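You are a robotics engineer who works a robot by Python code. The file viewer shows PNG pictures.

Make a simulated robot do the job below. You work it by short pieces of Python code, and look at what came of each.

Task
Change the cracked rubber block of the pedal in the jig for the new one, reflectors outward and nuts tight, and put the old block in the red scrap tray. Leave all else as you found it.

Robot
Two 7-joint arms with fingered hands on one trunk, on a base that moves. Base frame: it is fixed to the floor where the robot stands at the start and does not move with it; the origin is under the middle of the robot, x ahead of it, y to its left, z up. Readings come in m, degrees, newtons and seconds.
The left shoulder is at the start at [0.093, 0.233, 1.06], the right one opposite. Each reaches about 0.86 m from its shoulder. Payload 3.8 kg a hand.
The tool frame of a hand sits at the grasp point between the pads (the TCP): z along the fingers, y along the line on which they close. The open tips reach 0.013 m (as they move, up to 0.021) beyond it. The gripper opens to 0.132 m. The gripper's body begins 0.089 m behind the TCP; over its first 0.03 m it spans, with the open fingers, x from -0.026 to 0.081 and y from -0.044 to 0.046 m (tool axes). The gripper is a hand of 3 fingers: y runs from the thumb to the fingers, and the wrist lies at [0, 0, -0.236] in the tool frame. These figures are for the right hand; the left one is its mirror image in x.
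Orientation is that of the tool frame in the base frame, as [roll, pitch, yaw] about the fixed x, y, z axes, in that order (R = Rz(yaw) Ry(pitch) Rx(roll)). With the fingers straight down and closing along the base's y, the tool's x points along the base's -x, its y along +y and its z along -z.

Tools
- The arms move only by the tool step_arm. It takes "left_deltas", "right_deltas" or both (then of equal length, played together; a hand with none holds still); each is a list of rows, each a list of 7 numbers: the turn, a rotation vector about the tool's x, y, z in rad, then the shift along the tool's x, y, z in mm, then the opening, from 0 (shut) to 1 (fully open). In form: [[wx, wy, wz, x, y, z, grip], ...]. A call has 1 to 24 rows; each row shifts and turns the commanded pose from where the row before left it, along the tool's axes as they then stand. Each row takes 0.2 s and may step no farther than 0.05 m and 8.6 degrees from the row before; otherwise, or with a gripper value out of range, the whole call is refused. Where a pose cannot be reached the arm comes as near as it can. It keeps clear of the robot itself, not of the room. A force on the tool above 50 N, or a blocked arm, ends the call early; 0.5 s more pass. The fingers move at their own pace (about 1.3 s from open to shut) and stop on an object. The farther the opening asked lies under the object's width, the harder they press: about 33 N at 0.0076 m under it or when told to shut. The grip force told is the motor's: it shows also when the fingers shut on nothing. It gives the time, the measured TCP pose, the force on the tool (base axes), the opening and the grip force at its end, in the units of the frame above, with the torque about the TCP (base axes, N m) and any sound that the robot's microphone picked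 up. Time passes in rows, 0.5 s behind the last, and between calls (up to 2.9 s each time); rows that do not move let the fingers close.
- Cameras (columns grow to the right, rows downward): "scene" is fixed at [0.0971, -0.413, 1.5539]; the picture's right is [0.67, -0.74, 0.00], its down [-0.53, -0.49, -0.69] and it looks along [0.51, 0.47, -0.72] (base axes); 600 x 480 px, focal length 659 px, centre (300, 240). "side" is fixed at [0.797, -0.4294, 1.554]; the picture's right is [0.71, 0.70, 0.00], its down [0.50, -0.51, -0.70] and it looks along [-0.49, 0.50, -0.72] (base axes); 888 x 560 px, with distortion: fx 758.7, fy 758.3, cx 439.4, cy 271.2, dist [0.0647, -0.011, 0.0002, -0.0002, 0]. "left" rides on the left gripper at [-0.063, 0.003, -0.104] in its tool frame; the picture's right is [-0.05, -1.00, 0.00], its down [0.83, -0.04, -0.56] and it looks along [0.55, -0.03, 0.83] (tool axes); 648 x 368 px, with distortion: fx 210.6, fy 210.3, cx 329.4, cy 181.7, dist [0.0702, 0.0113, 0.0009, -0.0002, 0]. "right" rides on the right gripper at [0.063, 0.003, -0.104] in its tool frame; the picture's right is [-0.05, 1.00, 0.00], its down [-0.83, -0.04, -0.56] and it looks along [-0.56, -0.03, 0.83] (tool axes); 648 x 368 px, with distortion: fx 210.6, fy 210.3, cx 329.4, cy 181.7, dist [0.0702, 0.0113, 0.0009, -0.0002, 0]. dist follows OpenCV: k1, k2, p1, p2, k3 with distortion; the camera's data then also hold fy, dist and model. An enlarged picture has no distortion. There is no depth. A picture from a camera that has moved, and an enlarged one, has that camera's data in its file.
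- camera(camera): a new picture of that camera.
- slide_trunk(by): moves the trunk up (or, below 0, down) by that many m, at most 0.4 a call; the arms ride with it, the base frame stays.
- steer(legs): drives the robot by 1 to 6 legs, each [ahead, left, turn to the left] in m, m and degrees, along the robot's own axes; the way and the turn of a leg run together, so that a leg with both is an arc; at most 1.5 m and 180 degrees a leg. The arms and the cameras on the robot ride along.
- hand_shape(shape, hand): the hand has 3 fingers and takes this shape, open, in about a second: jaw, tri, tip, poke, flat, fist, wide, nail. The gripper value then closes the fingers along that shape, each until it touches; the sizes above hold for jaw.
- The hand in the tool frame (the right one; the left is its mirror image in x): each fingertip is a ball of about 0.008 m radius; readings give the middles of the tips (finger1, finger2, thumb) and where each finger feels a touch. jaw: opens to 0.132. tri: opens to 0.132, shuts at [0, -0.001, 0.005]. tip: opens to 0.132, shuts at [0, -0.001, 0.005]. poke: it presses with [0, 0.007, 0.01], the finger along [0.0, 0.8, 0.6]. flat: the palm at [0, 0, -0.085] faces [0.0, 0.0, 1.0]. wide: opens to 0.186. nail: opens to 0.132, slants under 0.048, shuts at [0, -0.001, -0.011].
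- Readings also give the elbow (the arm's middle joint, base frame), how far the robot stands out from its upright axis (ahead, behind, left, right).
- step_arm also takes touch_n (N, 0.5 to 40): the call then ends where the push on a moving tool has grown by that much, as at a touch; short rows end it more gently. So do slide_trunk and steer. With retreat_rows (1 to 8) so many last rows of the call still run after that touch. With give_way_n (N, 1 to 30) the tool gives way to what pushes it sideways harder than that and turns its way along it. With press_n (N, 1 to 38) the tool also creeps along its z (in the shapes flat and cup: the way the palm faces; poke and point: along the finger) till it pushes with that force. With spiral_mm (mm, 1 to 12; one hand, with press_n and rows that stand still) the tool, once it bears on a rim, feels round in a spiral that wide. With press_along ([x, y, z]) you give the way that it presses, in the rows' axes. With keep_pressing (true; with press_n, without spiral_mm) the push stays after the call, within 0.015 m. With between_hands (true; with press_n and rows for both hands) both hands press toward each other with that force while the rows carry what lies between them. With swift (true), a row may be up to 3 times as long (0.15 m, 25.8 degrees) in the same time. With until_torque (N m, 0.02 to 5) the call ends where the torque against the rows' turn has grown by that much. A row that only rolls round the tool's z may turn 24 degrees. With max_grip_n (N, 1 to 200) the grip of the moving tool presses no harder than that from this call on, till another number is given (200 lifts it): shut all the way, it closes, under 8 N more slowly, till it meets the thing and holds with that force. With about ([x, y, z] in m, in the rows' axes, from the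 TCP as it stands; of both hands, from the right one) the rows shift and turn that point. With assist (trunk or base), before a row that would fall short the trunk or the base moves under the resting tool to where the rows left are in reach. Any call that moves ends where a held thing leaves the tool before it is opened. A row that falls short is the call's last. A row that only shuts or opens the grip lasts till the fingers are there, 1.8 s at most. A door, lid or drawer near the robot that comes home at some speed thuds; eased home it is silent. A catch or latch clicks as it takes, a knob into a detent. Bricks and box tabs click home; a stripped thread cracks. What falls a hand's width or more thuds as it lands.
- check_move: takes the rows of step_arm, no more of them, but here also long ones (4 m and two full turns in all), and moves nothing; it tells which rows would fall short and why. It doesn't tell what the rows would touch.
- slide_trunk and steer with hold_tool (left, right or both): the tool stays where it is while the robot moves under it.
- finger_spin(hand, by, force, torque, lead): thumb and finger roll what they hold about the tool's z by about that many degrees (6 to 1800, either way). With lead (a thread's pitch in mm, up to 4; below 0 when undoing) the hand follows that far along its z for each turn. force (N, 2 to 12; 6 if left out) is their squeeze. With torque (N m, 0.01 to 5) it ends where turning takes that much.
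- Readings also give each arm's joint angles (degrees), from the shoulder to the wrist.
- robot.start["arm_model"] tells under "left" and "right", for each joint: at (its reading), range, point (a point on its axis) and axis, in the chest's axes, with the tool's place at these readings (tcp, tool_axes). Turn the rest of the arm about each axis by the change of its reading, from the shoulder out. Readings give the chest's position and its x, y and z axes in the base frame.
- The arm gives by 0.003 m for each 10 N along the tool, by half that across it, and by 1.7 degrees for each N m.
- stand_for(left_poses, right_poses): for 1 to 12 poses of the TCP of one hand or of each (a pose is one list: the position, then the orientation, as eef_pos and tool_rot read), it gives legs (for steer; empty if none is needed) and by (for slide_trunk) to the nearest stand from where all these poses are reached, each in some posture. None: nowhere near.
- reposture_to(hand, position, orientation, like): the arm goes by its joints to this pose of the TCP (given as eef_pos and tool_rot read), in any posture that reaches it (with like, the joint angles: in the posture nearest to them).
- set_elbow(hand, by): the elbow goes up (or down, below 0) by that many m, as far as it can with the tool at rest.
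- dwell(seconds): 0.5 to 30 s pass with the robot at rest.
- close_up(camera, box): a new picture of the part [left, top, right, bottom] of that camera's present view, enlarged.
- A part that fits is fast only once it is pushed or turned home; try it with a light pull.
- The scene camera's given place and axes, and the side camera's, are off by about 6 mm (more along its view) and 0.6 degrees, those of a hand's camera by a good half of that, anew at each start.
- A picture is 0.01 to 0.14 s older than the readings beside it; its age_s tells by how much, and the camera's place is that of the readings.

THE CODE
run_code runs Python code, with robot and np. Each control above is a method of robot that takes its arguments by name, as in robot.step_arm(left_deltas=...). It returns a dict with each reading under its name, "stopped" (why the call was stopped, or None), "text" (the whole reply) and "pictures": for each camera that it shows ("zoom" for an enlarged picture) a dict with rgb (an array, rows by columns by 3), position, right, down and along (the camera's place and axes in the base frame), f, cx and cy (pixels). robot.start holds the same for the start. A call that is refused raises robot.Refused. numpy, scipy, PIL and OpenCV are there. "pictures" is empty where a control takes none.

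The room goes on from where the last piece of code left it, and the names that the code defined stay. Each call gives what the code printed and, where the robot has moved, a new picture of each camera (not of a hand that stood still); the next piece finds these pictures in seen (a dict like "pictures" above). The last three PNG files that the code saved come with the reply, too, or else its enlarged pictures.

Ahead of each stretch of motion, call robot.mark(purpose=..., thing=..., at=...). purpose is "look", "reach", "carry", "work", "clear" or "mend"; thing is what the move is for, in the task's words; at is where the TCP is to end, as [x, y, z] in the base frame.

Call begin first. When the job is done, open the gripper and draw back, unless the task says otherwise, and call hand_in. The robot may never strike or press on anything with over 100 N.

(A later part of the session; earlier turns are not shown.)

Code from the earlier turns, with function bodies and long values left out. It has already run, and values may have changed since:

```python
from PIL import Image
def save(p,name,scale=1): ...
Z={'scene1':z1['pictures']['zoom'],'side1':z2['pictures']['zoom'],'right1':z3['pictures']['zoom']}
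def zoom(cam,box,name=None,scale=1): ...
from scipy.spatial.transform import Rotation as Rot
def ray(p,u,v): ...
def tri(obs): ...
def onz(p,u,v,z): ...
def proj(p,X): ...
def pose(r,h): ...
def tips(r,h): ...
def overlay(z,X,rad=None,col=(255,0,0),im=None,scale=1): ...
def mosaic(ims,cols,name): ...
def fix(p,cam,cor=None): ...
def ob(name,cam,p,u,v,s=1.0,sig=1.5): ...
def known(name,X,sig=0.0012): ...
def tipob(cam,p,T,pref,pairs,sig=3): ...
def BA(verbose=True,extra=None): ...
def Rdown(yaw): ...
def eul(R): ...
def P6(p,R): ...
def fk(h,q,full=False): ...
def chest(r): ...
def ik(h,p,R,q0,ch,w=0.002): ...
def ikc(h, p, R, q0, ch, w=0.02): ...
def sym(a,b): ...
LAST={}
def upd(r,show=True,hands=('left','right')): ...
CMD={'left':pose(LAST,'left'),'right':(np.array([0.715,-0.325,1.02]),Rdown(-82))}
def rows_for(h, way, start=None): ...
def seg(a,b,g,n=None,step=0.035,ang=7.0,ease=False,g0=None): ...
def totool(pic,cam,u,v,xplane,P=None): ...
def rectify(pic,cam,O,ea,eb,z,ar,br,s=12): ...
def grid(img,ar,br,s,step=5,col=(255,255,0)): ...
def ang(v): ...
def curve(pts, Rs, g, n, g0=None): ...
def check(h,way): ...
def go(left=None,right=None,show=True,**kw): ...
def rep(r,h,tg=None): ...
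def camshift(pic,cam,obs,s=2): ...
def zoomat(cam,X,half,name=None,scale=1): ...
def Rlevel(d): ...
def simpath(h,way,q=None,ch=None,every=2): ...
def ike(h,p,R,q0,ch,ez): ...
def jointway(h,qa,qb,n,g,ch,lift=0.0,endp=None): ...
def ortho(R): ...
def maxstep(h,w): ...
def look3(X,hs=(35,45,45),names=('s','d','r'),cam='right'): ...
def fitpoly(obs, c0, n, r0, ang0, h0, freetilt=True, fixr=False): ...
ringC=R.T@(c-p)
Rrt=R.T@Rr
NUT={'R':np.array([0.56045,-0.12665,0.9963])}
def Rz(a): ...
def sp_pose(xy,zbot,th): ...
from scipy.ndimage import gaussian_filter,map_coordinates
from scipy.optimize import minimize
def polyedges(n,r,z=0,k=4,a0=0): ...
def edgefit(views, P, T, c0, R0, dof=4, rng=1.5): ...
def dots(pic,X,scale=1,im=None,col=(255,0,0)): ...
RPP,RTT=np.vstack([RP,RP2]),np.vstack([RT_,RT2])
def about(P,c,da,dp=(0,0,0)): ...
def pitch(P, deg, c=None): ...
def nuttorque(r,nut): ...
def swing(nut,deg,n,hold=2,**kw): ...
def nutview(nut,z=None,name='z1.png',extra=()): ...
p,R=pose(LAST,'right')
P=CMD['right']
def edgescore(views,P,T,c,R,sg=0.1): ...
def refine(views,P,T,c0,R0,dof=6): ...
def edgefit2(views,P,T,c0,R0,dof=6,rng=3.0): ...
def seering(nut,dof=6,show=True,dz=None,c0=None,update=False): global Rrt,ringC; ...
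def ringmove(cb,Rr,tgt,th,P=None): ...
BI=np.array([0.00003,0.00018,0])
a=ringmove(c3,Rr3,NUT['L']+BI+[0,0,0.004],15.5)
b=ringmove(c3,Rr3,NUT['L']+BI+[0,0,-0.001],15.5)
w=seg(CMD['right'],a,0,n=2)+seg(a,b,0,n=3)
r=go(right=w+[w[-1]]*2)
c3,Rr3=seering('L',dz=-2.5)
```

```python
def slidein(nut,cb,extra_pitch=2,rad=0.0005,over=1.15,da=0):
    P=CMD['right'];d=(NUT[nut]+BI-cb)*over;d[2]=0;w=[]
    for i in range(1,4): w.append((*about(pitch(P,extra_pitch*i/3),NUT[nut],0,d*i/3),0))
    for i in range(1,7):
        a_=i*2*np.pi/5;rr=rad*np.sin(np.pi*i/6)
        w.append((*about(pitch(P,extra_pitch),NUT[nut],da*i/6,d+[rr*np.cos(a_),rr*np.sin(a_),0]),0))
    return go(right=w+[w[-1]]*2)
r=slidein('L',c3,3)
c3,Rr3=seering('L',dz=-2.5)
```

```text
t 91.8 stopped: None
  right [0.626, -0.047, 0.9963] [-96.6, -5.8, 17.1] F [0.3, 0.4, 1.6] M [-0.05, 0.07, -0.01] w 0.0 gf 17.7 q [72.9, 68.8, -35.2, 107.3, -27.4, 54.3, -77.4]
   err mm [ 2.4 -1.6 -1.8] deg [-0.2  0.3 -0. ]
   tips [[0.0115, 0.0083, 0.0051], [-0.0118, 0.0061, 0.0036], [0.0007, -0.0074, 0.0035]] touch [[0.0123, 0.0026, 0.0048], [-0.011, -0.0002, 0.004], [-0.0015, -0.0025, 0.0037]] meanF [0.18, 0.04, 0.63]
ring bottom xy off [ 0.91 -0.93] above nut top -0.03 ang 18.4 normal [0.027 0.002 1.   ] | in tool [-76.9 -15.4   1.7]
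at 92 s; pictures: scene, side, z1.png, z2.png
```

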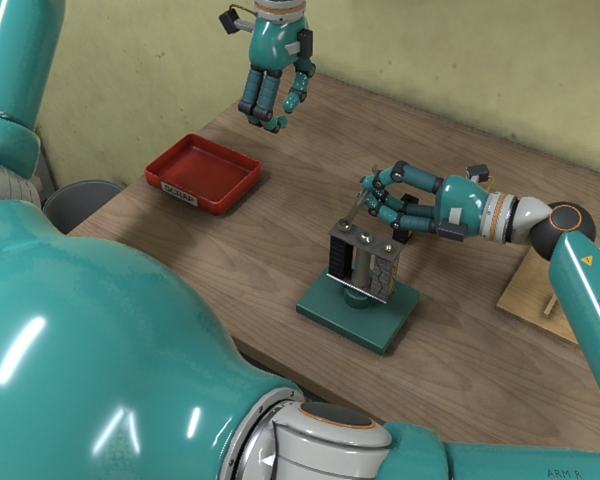

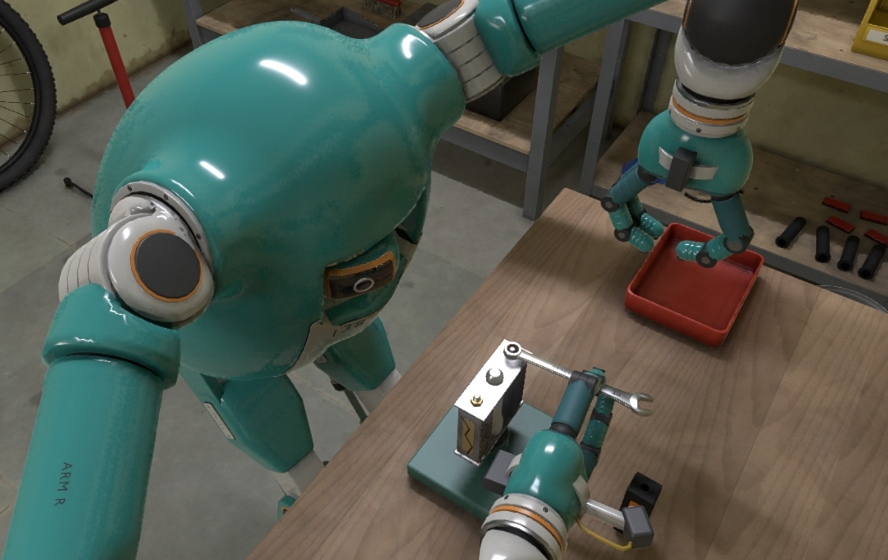

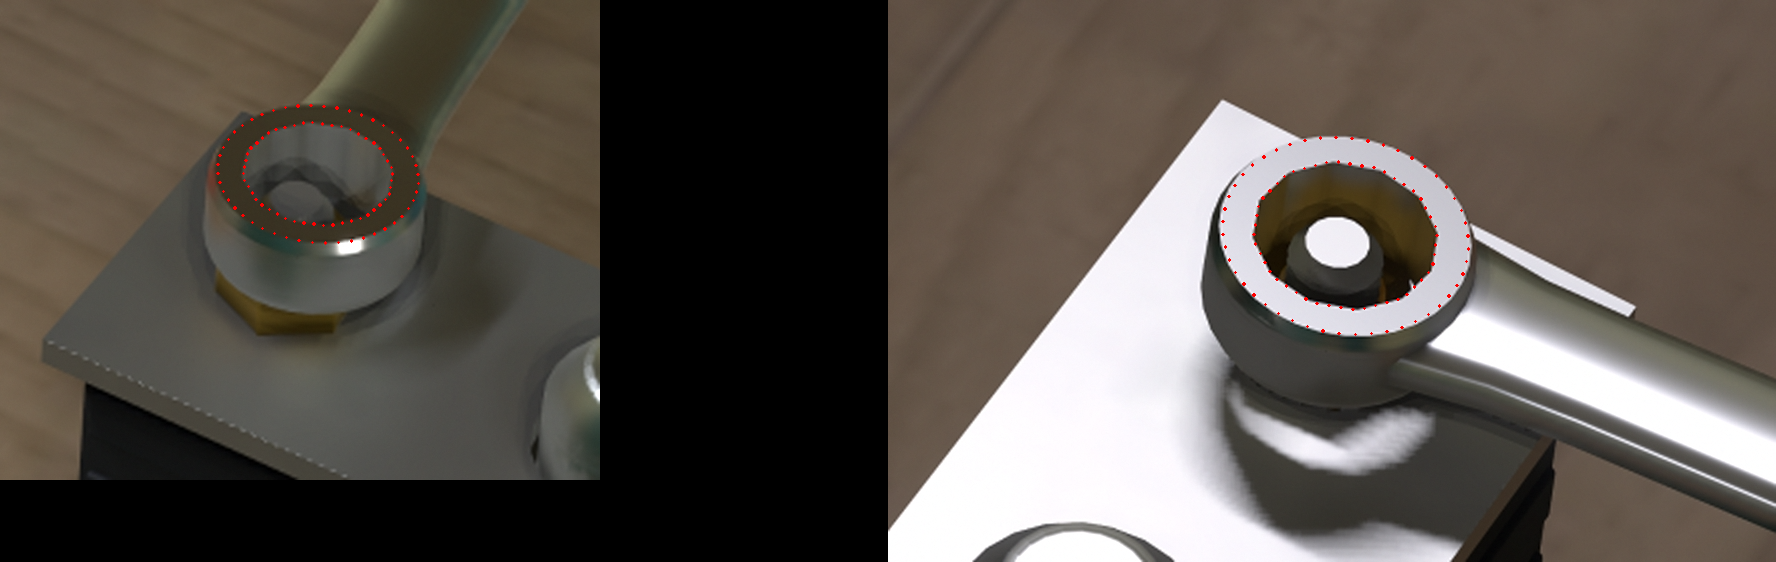

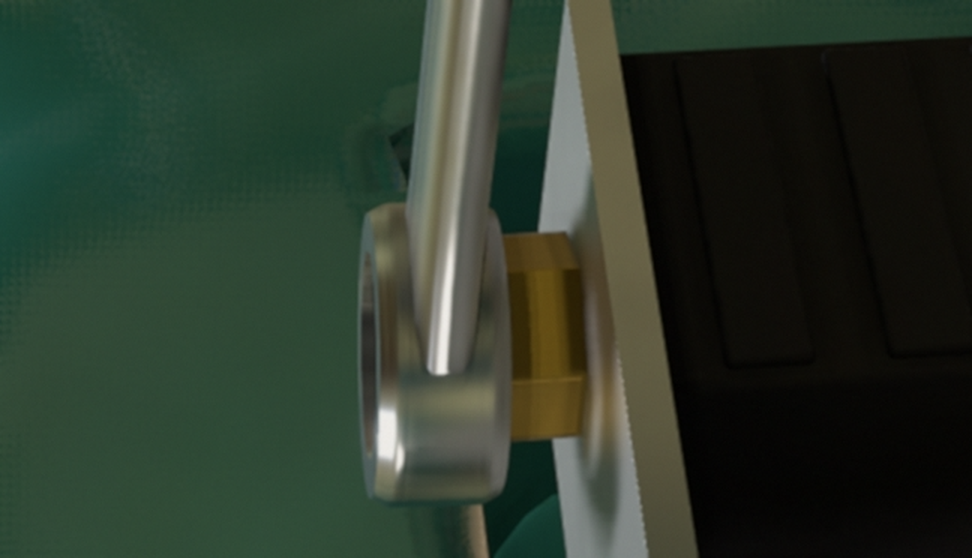

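```python
r=slidein('L',c3,0,over=1.3,da=-2)
c3,Rr3=seering('L',dz=-2.5)
```

```text
t 94.1 stopped: None
  right [0.6258, -0.049, 0.9974] [-96.5, -6.3, 15.0] F [3.8, 1.1, -1.1] M [0.0, -0.01, 0.0] w 0.0 gf 17.2 q [71.4, 70.2, -34.3, 109.5, -27.6, 51.4, -77.2]
   err mm [ 2.7 -2.5 -0.7] deg [ 0.1 -0.2 -0.1]
   tips [[0.0115, 0.0083, 0.0051], [-0.012, 0.0055, 0.0048], [0.0007, -0.0074, 0.0035]] touch [[0.0127, 0.0023, 0.0044], [-0.0111, 0.0016, 0.0034], [-0.0002, -0.0022, 0.0044]] meanF [2.43, 0.7, -0.22]
ring bottom xy off [0.02 0.23] above nut top -4.55 ang 14.2 normal [-0.038 -0.017  0.999] | in tool [-77.8 -10.6   2.6]
at 94 s; pictures: scene, side, z1.png, z2.png
```

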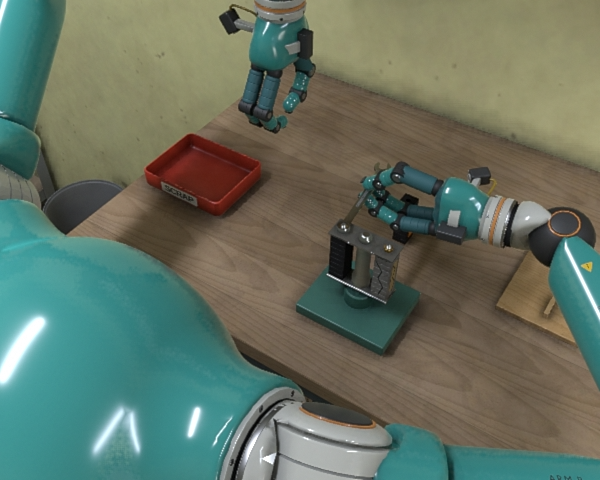

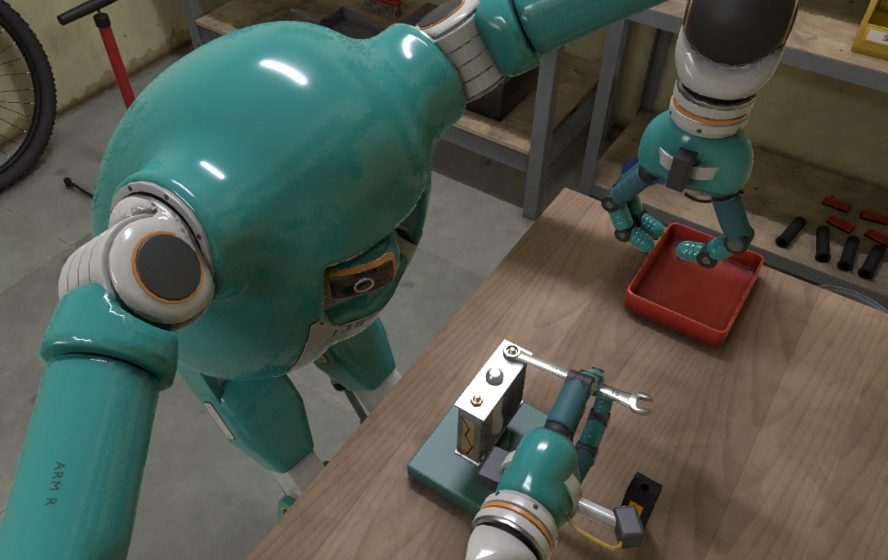

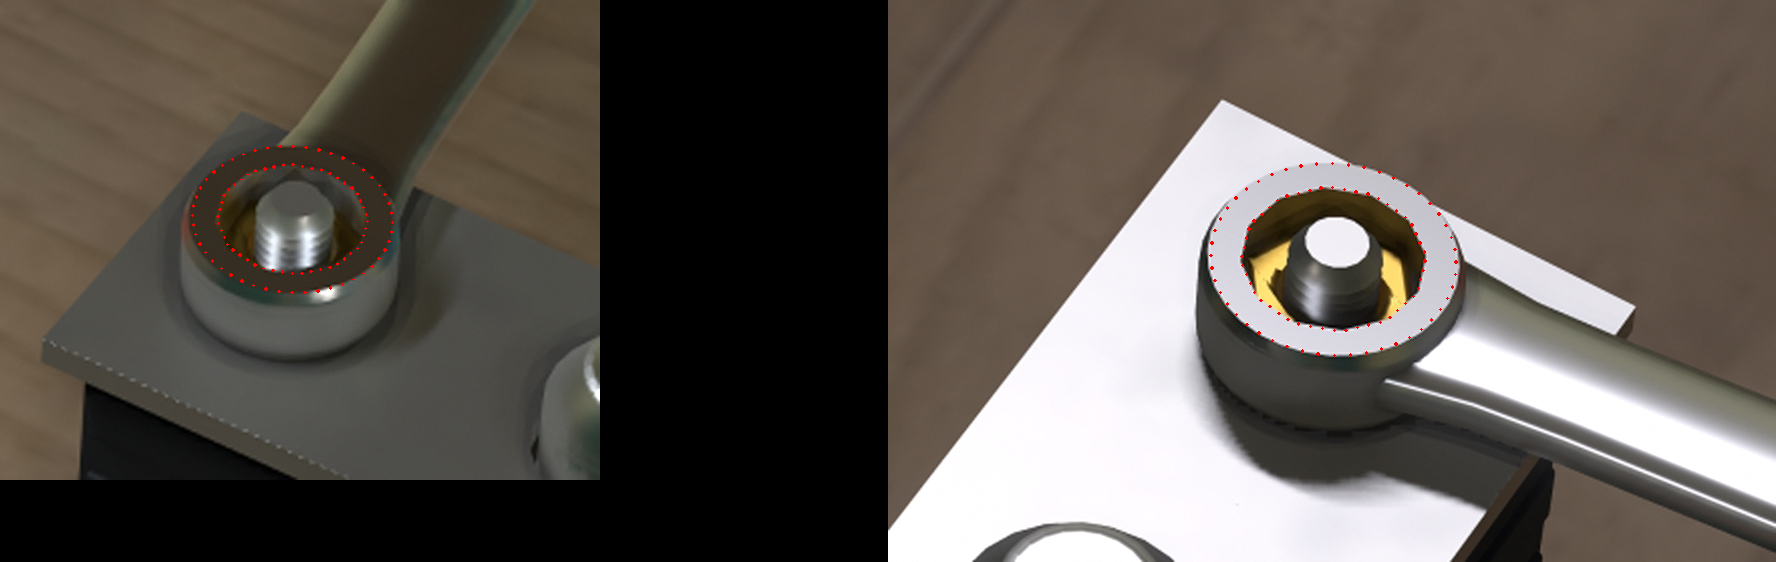

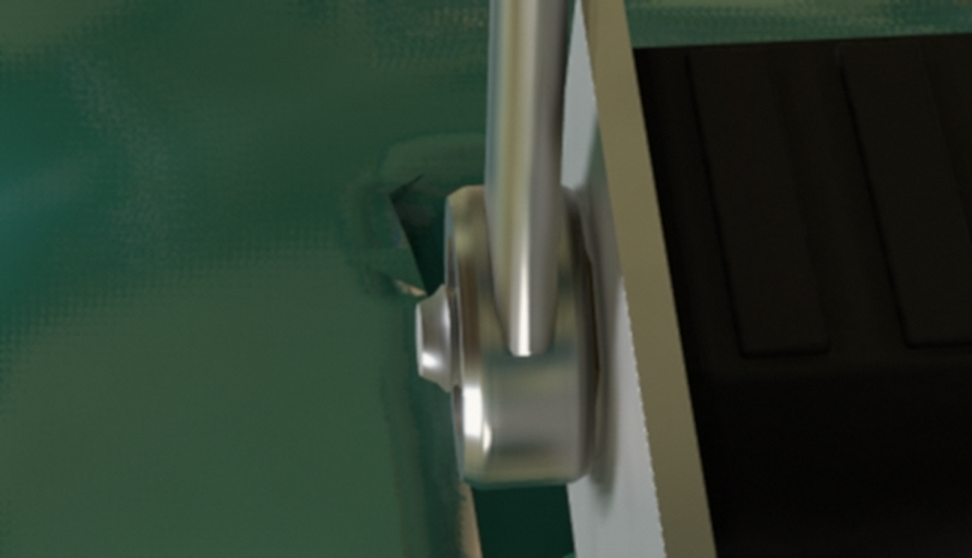

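```python
P0_=CMD['right'];hx=np.array([np.cos(np.radians(15)),np.sin(np.radians(15)),0])
P1=pitch(P0_,-4);P1=(P1[0]-[0,0,0.003]+hx*0.0015,P1[1])
r=go(right=seg(P0_,P1,0,n=2)+[(*P1,0)]*2);print(nuttorque(r,'L'))
def turn(nut,deg,n,until=None,hold=0,show=True):
    P=CMD['right'];c=np.array([NUT[nut][0],NUT[nut][1],P[0][2]]);ab=P[1].T@(c-P[0]);wv=P[1].T@np.array([0,0,np.radians(deg/n)])
    rows=[[float(x) for x in wv]+[0,0,0,0]]*n+[[0,0,0,0,0,0,0]]*hold
    kw={} if until is None else {'until_torque':until}
    r=robot.step_arm(right_deltas=rows,about=[float(x) for x in ab],**kw);upd(r,False)
    p,R=pose(r,'right');got=np.degrees(Rot.from_matrix(R@P[1].T).as_rotvec()[2])
    CMD['right']=about(P,c,deg) if r['stopped'] is None else (about(P,c,got) if 'line' in r['stopped'] else (p,R))
    if show:
        print('t',r['t'],'stopped',r['stopped'],'turned',round(got,1),'torque',nuttorque(r,nut),'elbow',r['right_elbow']);rep(r,'right',CMD['right'])
    return r
r=turn('L',12,12,until=0.12)
nutview('L')
```

```text
t 95.0 stopped: None
  right [0.6263, -0.0481, 0.9946] [-96.5, -2.4, 15.0] F [1.2, 0.6, -0.7] M [0.0, 0.0, 0.02] w 0.0 gf 17.1 q [72.0, 70.2, -35.4, 108.9, -26.9, 51.8, -74.3]
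   err mm [ 1.7 -2.  -0.5] deg [ 0.  -0.3 -0.1]
   tips [[0.0115, 0.007, 0.0049], [-0.012, 0.0055, 0.0048], [0.0007, -0.0074, 0.0035]] touch [[0.0113, 0.0014, 0.0039], [-0.0112, 0.0, 0.0039], [-0.0006, -0.0018, 0.0037]] meanF [1.67, 0.14, -0.22]
0.001
t 97.8 stopped None turned 11.9 torque -0.042 elbow [0.5296, -0.4575, 0.9657]
  right [0.6199, -0.0335, 0.9944] [-96.4, -2.1, 27.0] F [0.6, 0.1, -0.3] M [-0.01, 0.04, -0.03] w 0.0 gf 17.3 q [78.9, 62.0, -38.8, 98.8, -27.0, 65.7, -75.7]
   err mm [ 1.  -2.6 -0.7] deg [ 0.   0.  -0.1]
   tips [[0.0115, 0.007, 0.0049], [-0.012, 0.0055, 0.0048], [0.0007, -0.0074, 0.0035]] touch [[0.0119, 0.002, 0.0038], [-0.0109, 0.0013, 0.0034], [0.0007, -0.0022, 0.0039]] meanF None
at 98 s; pictures: scene, right, side, z1.png
```

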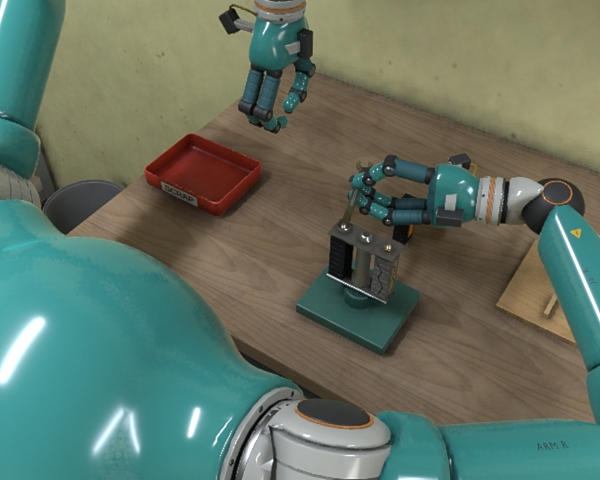

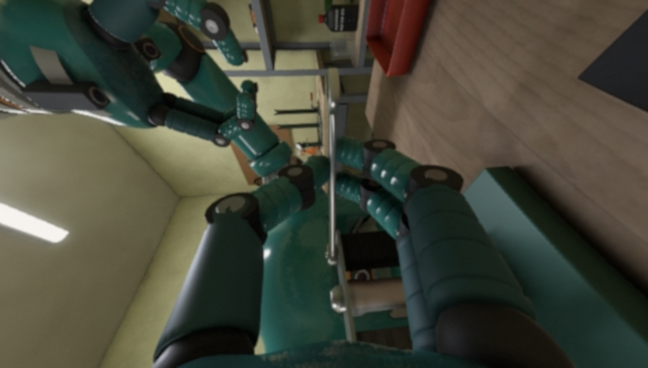

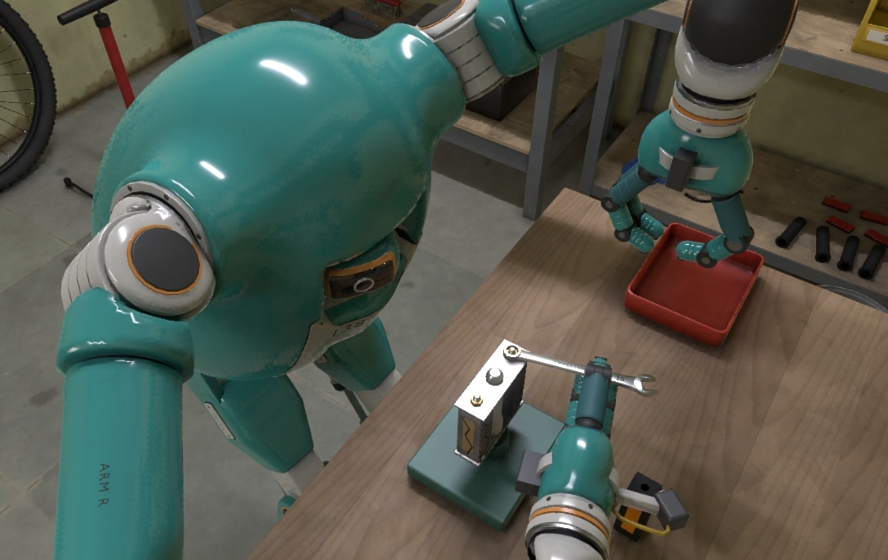

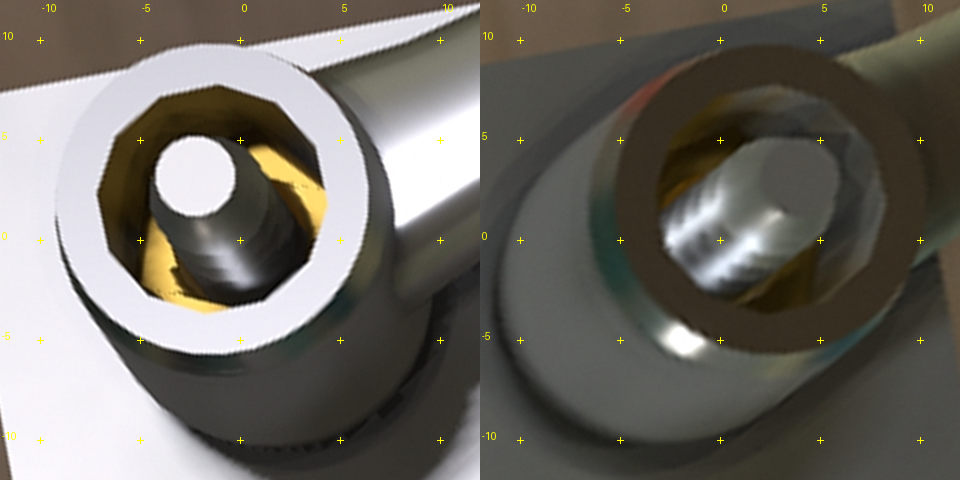

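```python
r=turn('L',26,7,hold=2)
P=CMD['right'];hx=np.array([np.cos(np.radians(52)),np.sin(np.radians(52)),0])
if r['stopped'] is None:
    P1=about(P,NUT['L'],-3,hx*0.0008);P2=pitch(P1,-3);P3=(P2[0]+[0,0,0.02],P2[1])
    r=go(right=[(*P1,0)]+seg(P1,P2,0,n=1)+seg(P2,P3,0,n=5))
    save(zoomat('right',NUT['L']+[0,0,0.008],40),'z3.png',1.5)
```

```text
t 99.8 stopped None turned 25.8 torque -0.013 elbow [0.5853, -0.3601, 0.9718]
  right [0.5993, -0.0052, 0.9948] [-96.5, -2.1, 52.9] F [1.1, 0.9, 0.3] M [-0.01, 0.04, 0.03] w 0.0 gf 17.2 q [92.2, 45.2, -46.2, 77.9, -25.7, 92.5, -80.2]
   err mm [ 2.7 -1.2 -0.3] deg [-0.  -0.  -0.2]
   tips [[0.0115, 0.007, 0.0049], [-0.012, 0.0055, 0.0048], [0.0007, -0.0074, 0.0035]] touch [[0.0119, 0.0014, 0.0047], [-0.0107, 0.0007, 0.0048], [-0.0001, -0.0015, 0.004]] meanF [1.0, 0.35, -0.05]
t 101.7 stopped: None
  right [0.6002, -0.0059, 1.0152] [-96.4, 0.7, 50.1] F [-1.1, 0.6, -0.6] M [0.0, -0.02, 0.03] w 0.0007 gf 17.0 q [93.0, 47.4, -45.3, 80.2, -24.4, 89.7, -75.0]
   err mm [-0.1 -0.   0.1] deg [ 0.2 -0.1  0. ]
   tips [[0.012, 0.0066, 0.004], [-0.0127, 0.007, 0.0047], [-0.0009, -0.0079, 0.0029]] touch [[0.0112, 0.0025, 0.0046], [-0.0121, 0.0004, 0.0038], [0.001, -0.0023, 0.0047]] meanF None
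at 102 s; pictures: scene, right, side, z3.png
```

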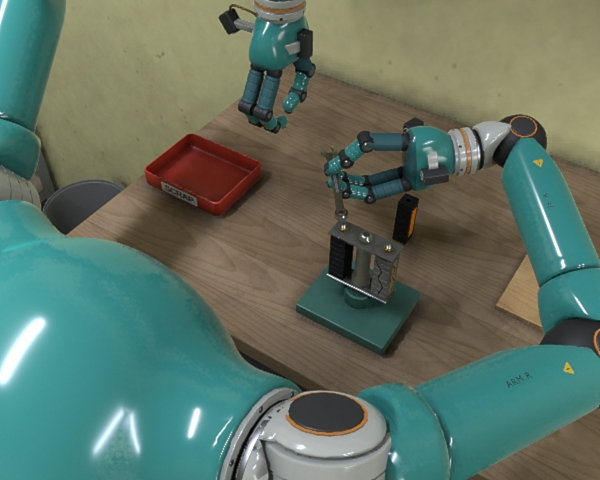

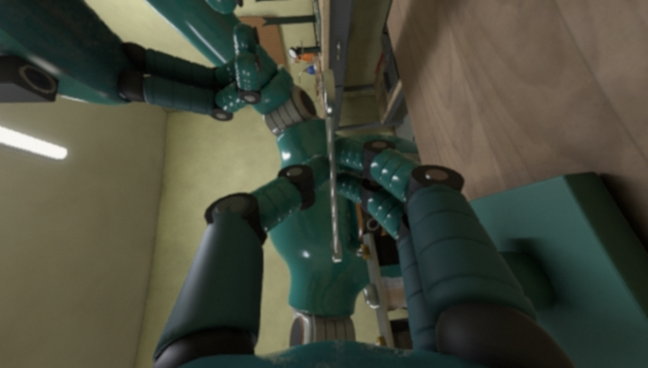

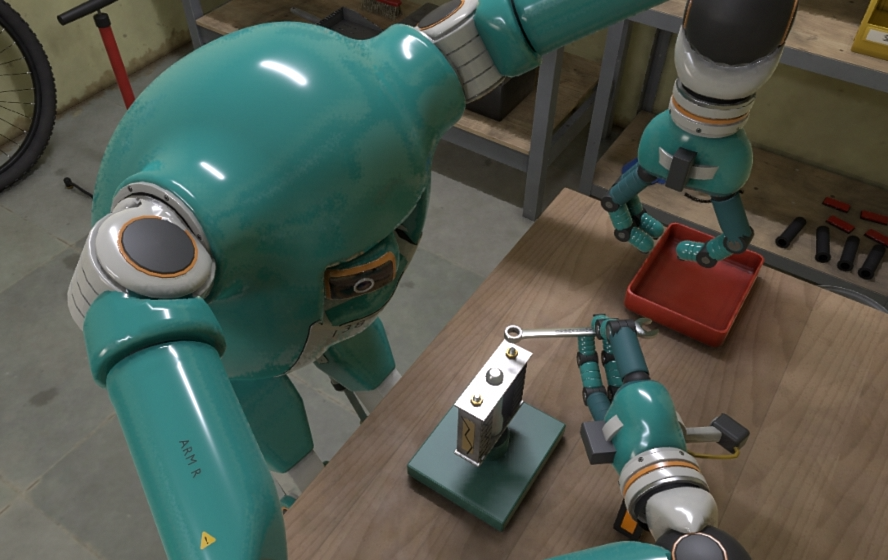

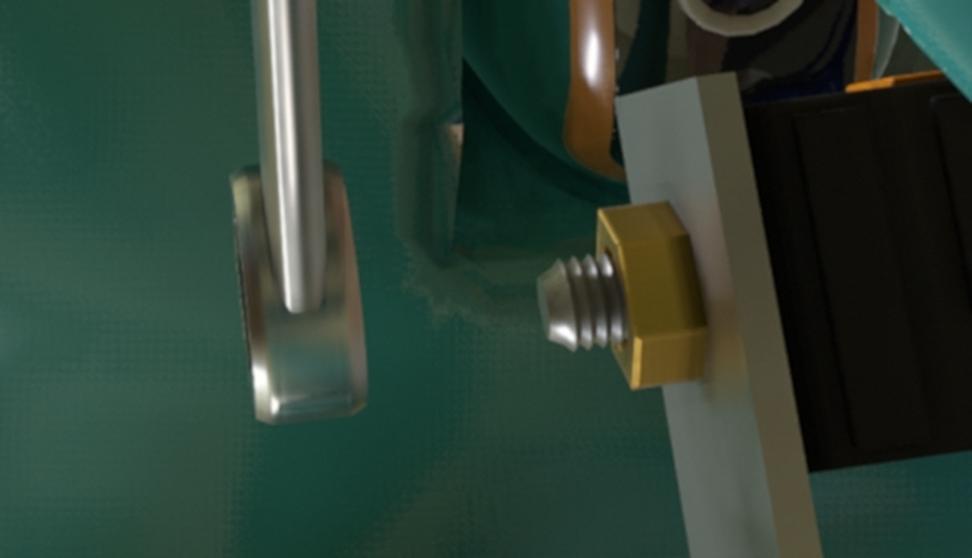

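```python
pL,RL=pose(LAST,'left')
Z['r_nail']=zoomat('right',pL+[0,0,0.012],60,'z1.png',2)
Z['d_nail']=zoomat('side',pL+[0,0,0.012],50,'z2.png',1.3)
Z['s_nail']=zoomat('scene',pL+[0,0,0.012],25,'z3.png',1.5)
print(LAST['left_fingertips'],pL,Z['r_nail']['position'])
```

```text
[[-0.0118, 0.0163, -0.0113], [0.0119, 0.0162, -0.0113], [-0.0007, -0.0181, -0.012]] [0.6005 0.0867 1.0515] [ 0.7214 -0.0242  1.0225]
at 102 s; pictures: z1.png, z2.png, z3.png
```

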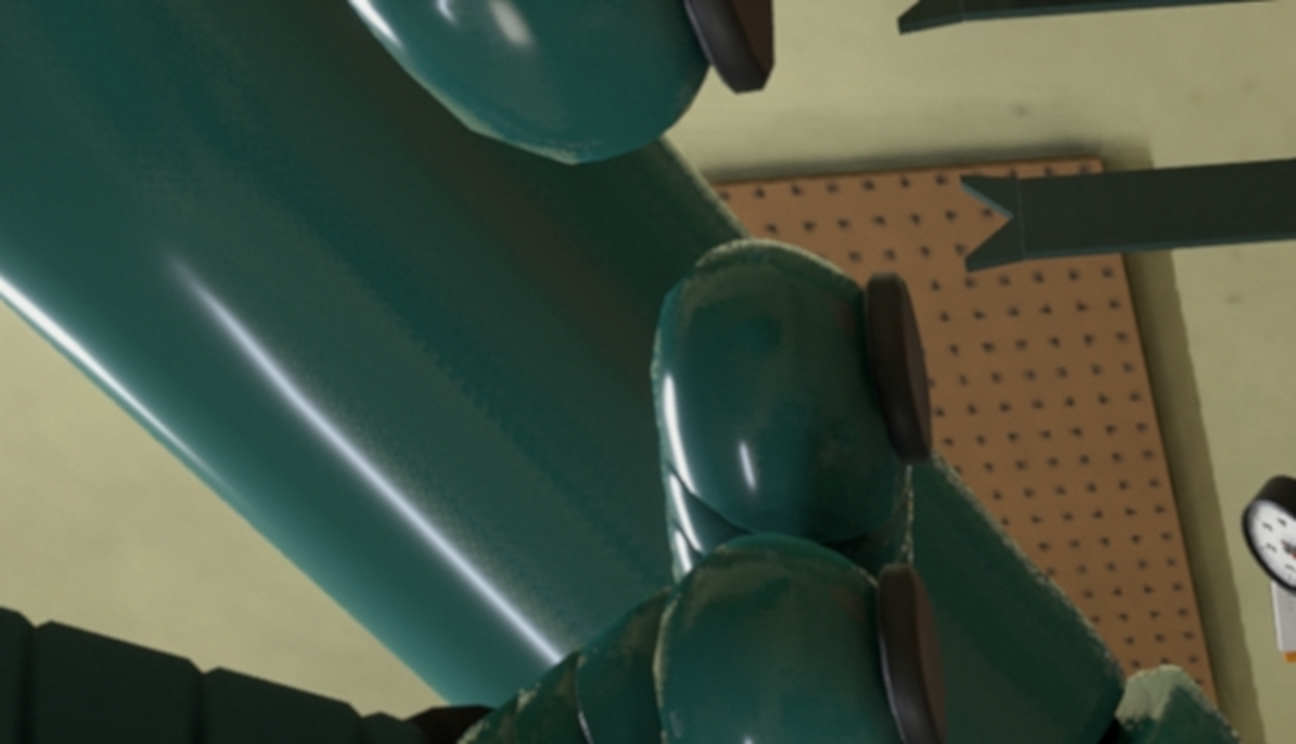

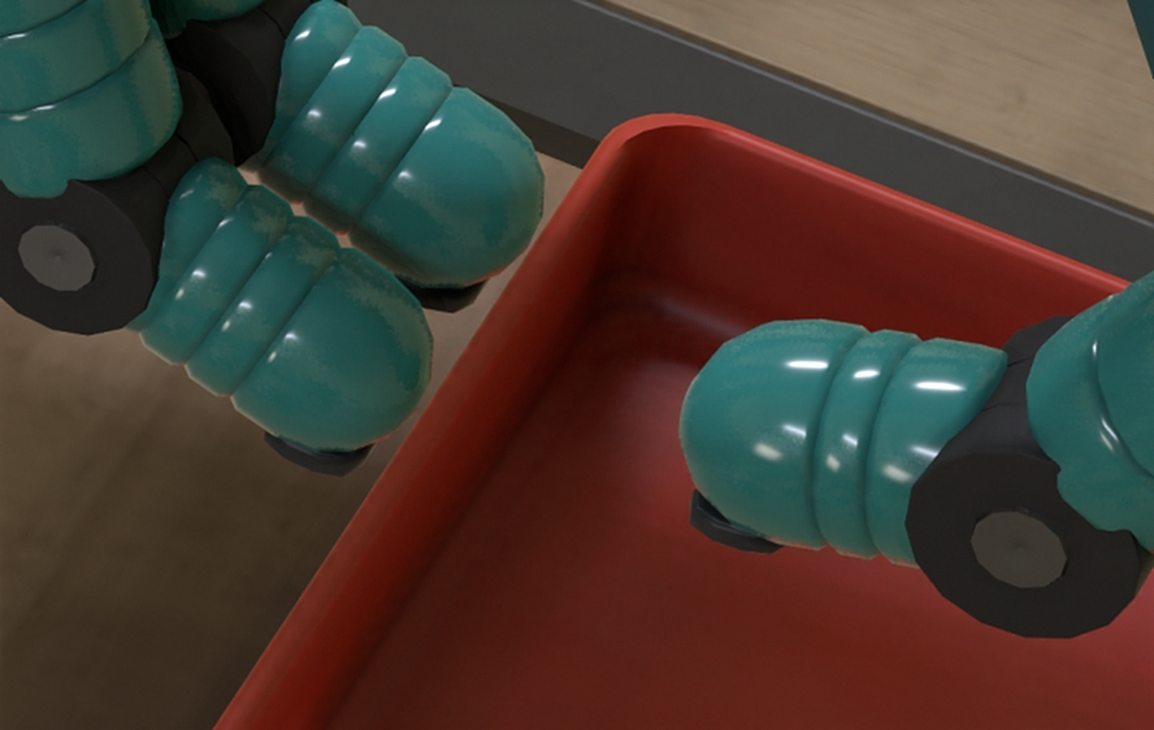

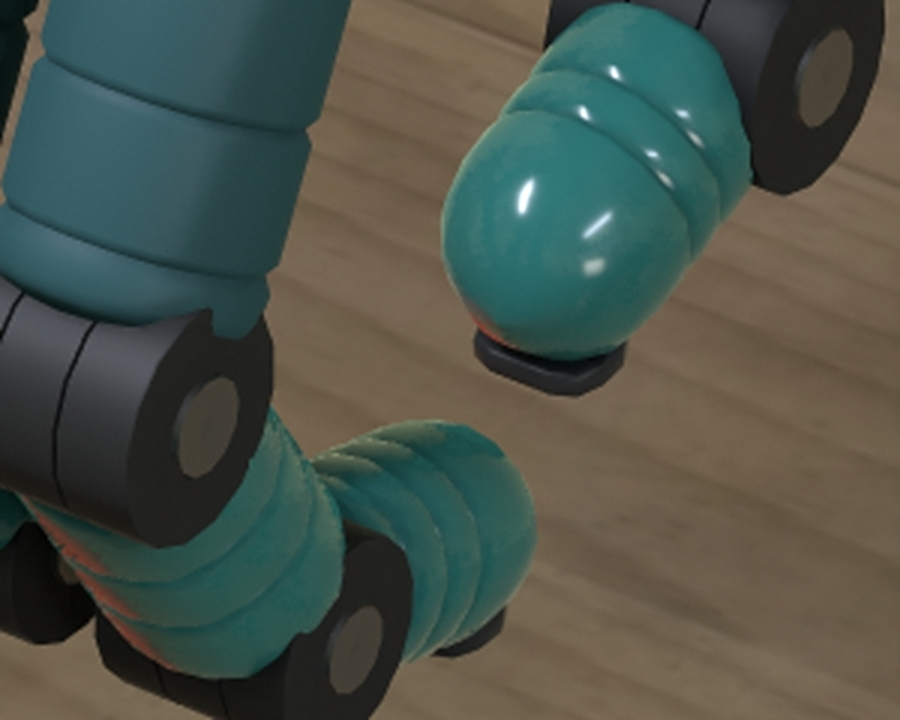

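```python
DN,SN,RN=fix(Z['d_nail'],'side'),fix(Z['s_nail'],'scene'),fix(Z['r_nail'],'right');LN=fix(Z['l17'],'left')
def tl(o):
    X,e=tri(o);return np.round(RL.T@(X-pL)*1000,1),e
d=lambda u,v:(DN,u/1.3,v/1.3);s=lambda u,v:(SN,u/1.5,v/1.5)
print('thumb ball',tl([d(790,432),s(565,238)]));print('finger ball',tl([d(338,353),s(425,535)]))
print('thumb DIP',tl([d(1019,549),s(825,77)]));print('finger DIP',tl([d(56,257),s(356,648)]))
print('thumb nail front +x low',tl([d(692,528),s(545,393)]),'side +x low',tl([d(715,545),s(580,395)]),'rear',tl([d(768,553),s(622,366)]))
print('finger nail side/front low',tl([d(340,476),s(487,645)]),tl([d(362,464),s(503,630)]))
# points on z-plane from scene for thumb nail front edge
for u,v in[(487,371),(545,393),(580,395)]:
    o,dd=ray(SN,u/1.5,v/1.5);o=RL.T@(o-pL);dd=RL.T@dd
    print([np.round((o+dd*(z-o[2])/dd[2])*1000,1) for z in(-0.001,0.0)])
```

```text
thumb ball (array([ -1.3, -17. , -12.5]), [0.0, 0.0])
finger ball (array([  9.2,  16.6, -11. ]), [0.2, 0.2])
thumb DIP (array([  7.7, -37.5, -18.3]), [0.1, 0.1])
finger DIP (array([ 18.4,  37.9, -17.8]), [0.1, 0.1])
thumb nail front +x low (array([  0.3, -12.5,  -1.4]), [0.7, 0.7]) side +x low (array([  1.6, -14.7,  -1.1]), [0.1, 0.1]) rear (array([  2.2, -18.7,  -2.2]), [0.5, 0.5])
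finger nail side/front low (array([11.9, 13.3, -0.9]), [0.6, 0.6]) (array([12.1, 12. , -2.3]), [1.3, 1.3])
[array([ -6. , -13.6,  -1. ]), array([ -6.8, -14.7,   0. ])]
[array([ -0.9, -13.7,  -1. ]), array([ -1.7, -14.8,   0. ])]
[array([  1.3, -14.9,  -1. ]), array([  0.5, -16.1,   0. ])]
at 102 s; pictures: none, as the robot has not moved
```

```python
PR=CMD['right']
Rw=Rz(-55)@PR[1];pw=np.array([0.777,-0.221,1.03])
wR=curve([PR[0],PR[0]+[0.06,-0.01,0.025],pw+[-0.02,0.1,0.01],pw],(PR[1],Rw),0,12)
def nutpose(xy,z,yaw,s,off=0.006,yc=-0.0005):
    R=Rdown(yaw);p=np.array([xy[0],xy[1],z])-R@np.array([s*off,yc,0]);return p,R
hv=nutpose(NUT['L'],1.004,255,+1)
PL=CMD['left']
wL=[(PL[0],PL[1],0.13)]*4+curve([PL[0],PL[0]+[-0.03,-0.07,0],hv[0]+[0,0,0.035],hv[0]],(PL[1],hv[1]),0.075,10,g0=0.13)
print(check('right',wR),check('left',wL))
robot.mark(purpose='reach',thing='left nut',at=[float(x) for x in hv[0]])
r=go(left=wL,right=wR);print(r['right_elbow'],r['left_elbow'])
def look4(X,hs=(28,40,60,22),sc=None):
    V={'scene':zoomat('scene',X,hs[0]),'side':zoomat('side',X,hs[1]),'left':zoomat('left',X,hs[2]),'right':zoomat('right',X,hs[3])}
    save(V['side'],'z1.png',1.3);save(V['left'],'z2.png',2)
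    mosaic([Image.fromarray(V['scene']['rgb']),Image.fromarray(V['right']['rgb']).rotate(-90,expand=True)],2,'z3.png')
    return {k:fix(v,k) for k,v in V.items()}
V=look4(NUT['L']+[0,0,0.006])
```

```text
every row is in reach
right fingertips at the last pose, as now bent (base frame): [[0.791, -0.22, 1.021], [0.767, -0.217, 1.022], [0.779, -0.219, 1.037]] every row is in reach
left fingertips at the last pose, as now bent (base frame): [[0.539, -0.044, 1.015], [0.532, -0.067, 1.015], [0.568, -0.064, 1.016]]
t 105.0 stopped: None
  left [0.5496, -0.0612, 1.0046] [-179.7, -0.1, -105.0] F [-0.1, 0.5, -0.5] M [-0.01, 0.02, -0.01] w 0.0097 gf 0.1 q [147.6, 39.7, -80.2, 101.2, -59.1, 88.4, 73.1]
   err mm [-0.8 -1.4  0.6] deg [-0.2 -0.3  0. ]
   tips [[-0.0119, 0.0131, -0.0099], [0.0122, 0.0139, -0.0101], [0.0, -0.0148, -0.012]] touch None meanF None
  right [0.7777, -0.2192, 1.0294] [-96.5, 0.7, -4.7] F [-0.5, -0.7, 0.1] M [-0.02, 0.0, -0.01] w 0.0009 gf 16.7 q [72.8, 80.1, -31.6, 79.7, -17.9, 66.3, -77.3]
   err mm [ 0.7  1.8 -0.6] deg [-0.1 -0.2  0.2]
   tips [[0.012, 0.0066, 0.004], [-0.0127, 0.007, 0.0047], [-0.0009, -0.0079, 0.0029]] touch [[0.0118, 0.0024, 0.004], [-0.0124, 0.0016, 0.0041], [-0.0001, -0.0018, 0.0033]] meanF None
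[0.4705, -0.5284, 1.0177] [0.5137, 0.2349, 1.232]
at 105 s; pictures: scene, right, left, side, z1.png, z2.png, z3.png
```

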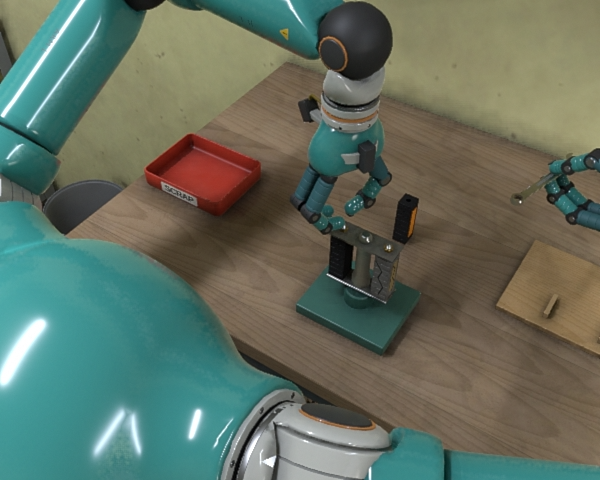

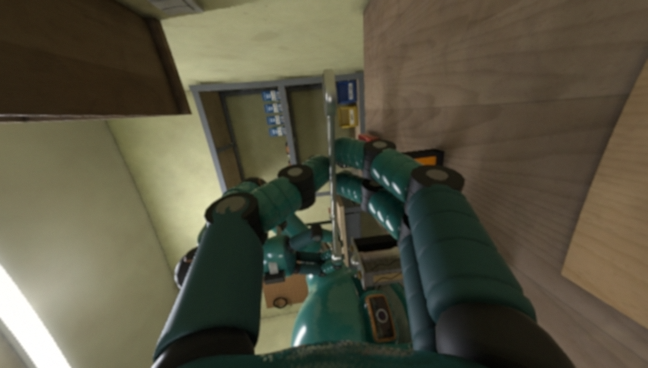

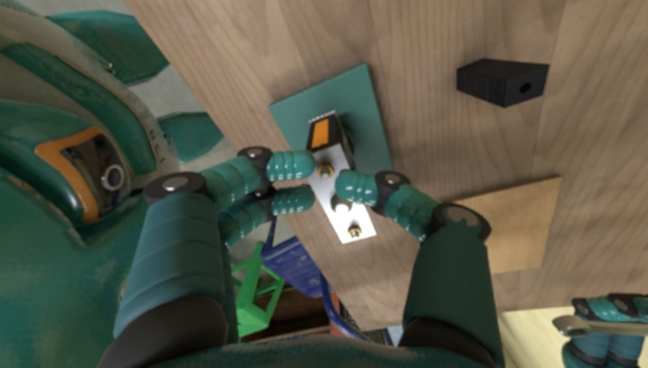

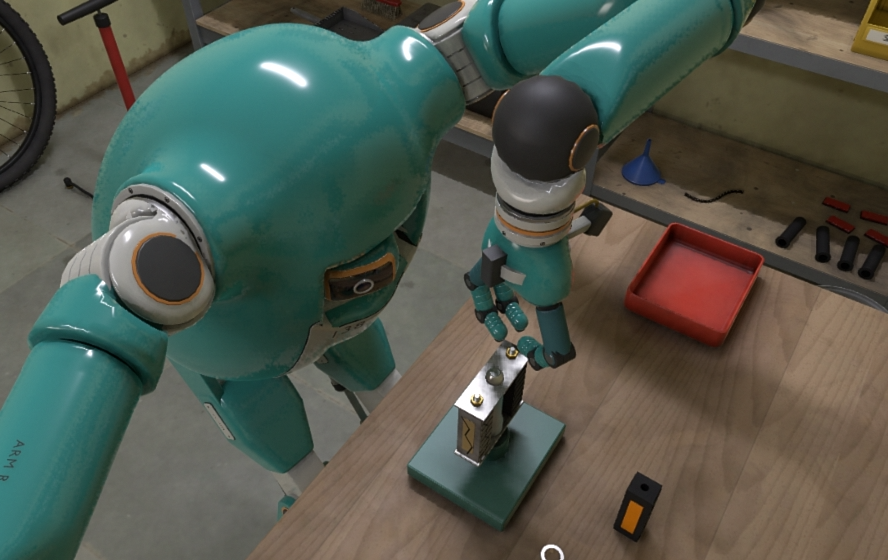

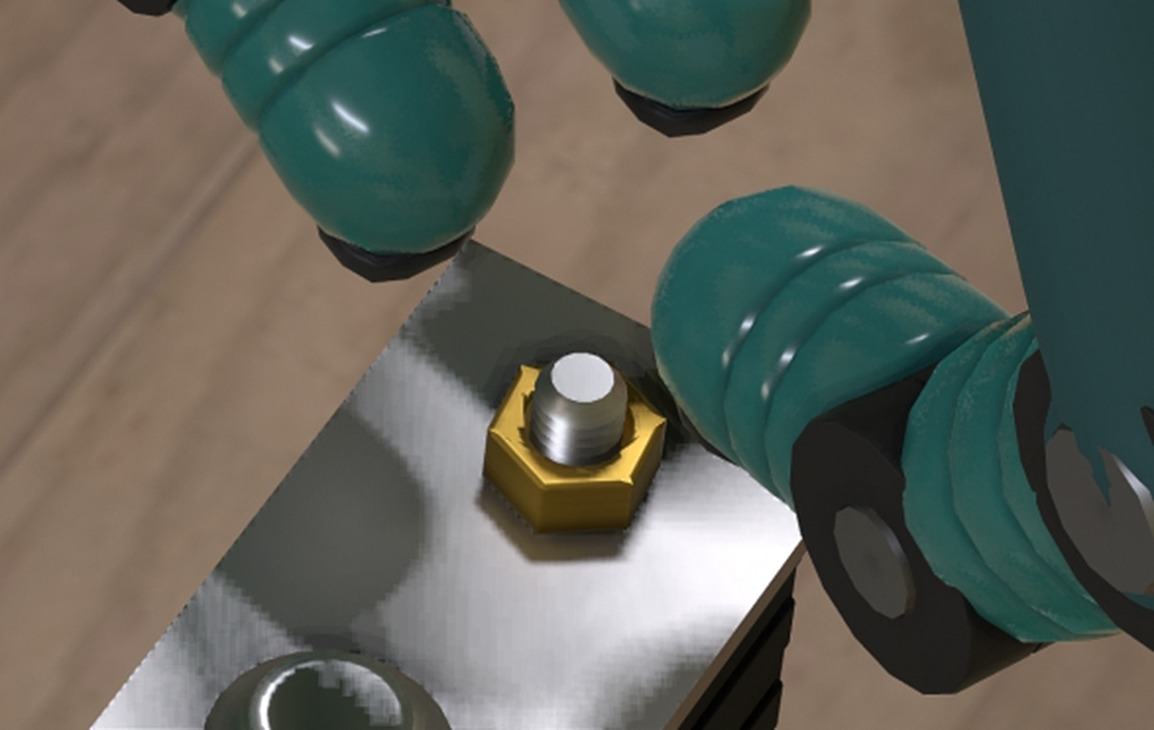

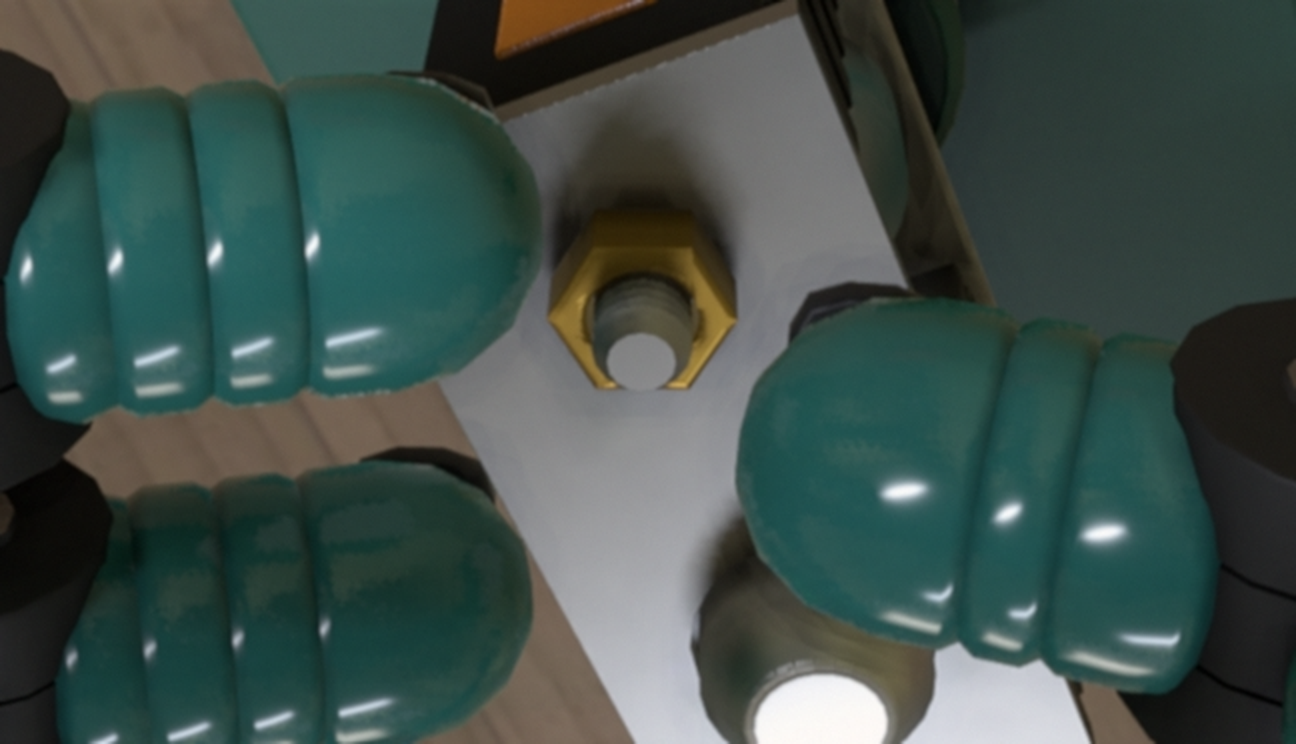

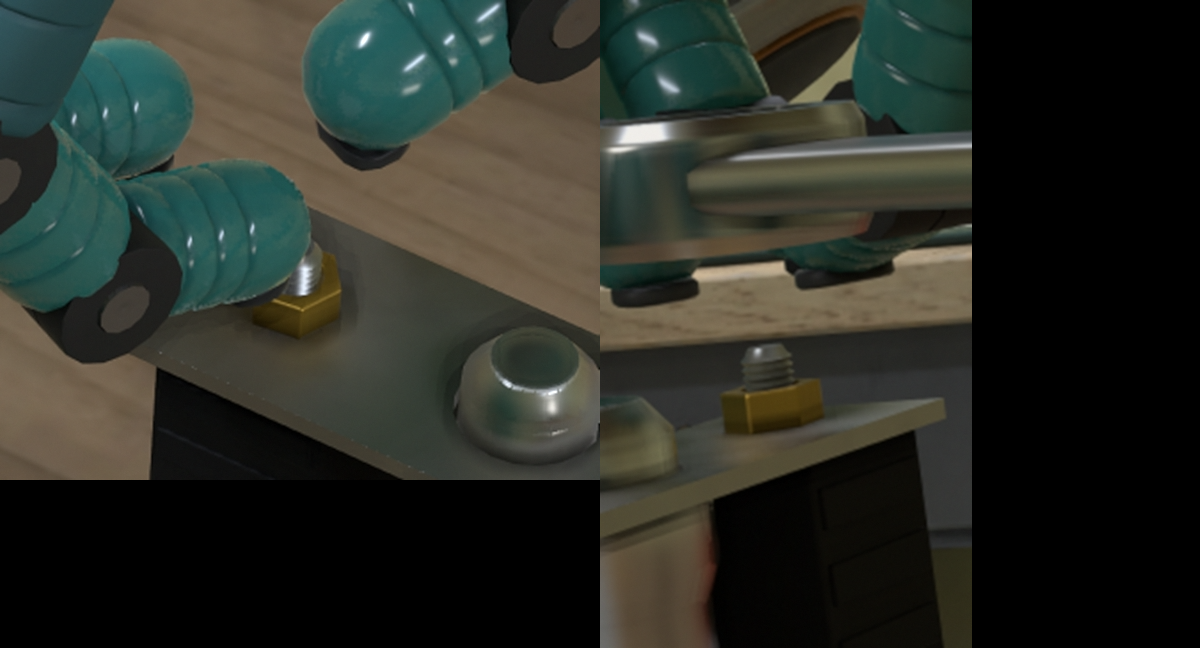

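```python
pL,RL=pose(LAST,'left')
d=lambda u,v:(V['side'],u/1.3,v/1.3);s=lambda u,v:(V['scene'],u,v)
def rel(o):
    X,e=tri(o);return np.round(RL.T@(X-pL)*1000,1),np.round(X,4),e
print('thumb',rel([d(791,325),s(372,81)]));print('finger',rel([d(390,128),s(244,225)]))
print('nut',np.round(RL.T@(NUT['L']-pL)*1000,1))
print('bolt in left cam',proj(V['left'],NUT['L']+[0,0,0.0049])*2,'seen (641,361)')
T=tips(LAST,'left');print(proj(V['left'],T)*2)
im=overlay(V['right'],T,.008,scale=2);im=dots(V['right'],[NUT['L']+[0,0,0.0049],NUT['L']],2,im);im.save('z1.png')
im=overlay(V['left'],T,.008,scale=2);im.save('z2.png')
```

```text
thumb (array([ -0.9, -13.5, -11.8]), array([ 0.5628, -0.0638,  1.0164]), [0.2, 0.2])
finger (array([ 11.5,  12.2, -12.1]), array([ 0.5348, -0.0691,  1.0167]), [0.1, 0.1])
nut [ 4.4 -0.8  8.5]
bolt in left cam [[650.2264 362.5023]] seen (641,361)
[[376.6835 215.0609]
 [369.4998 605.4118]
 [923.1776 466.0153]]
at 105 s; pictures: z1.png, z2.png
```

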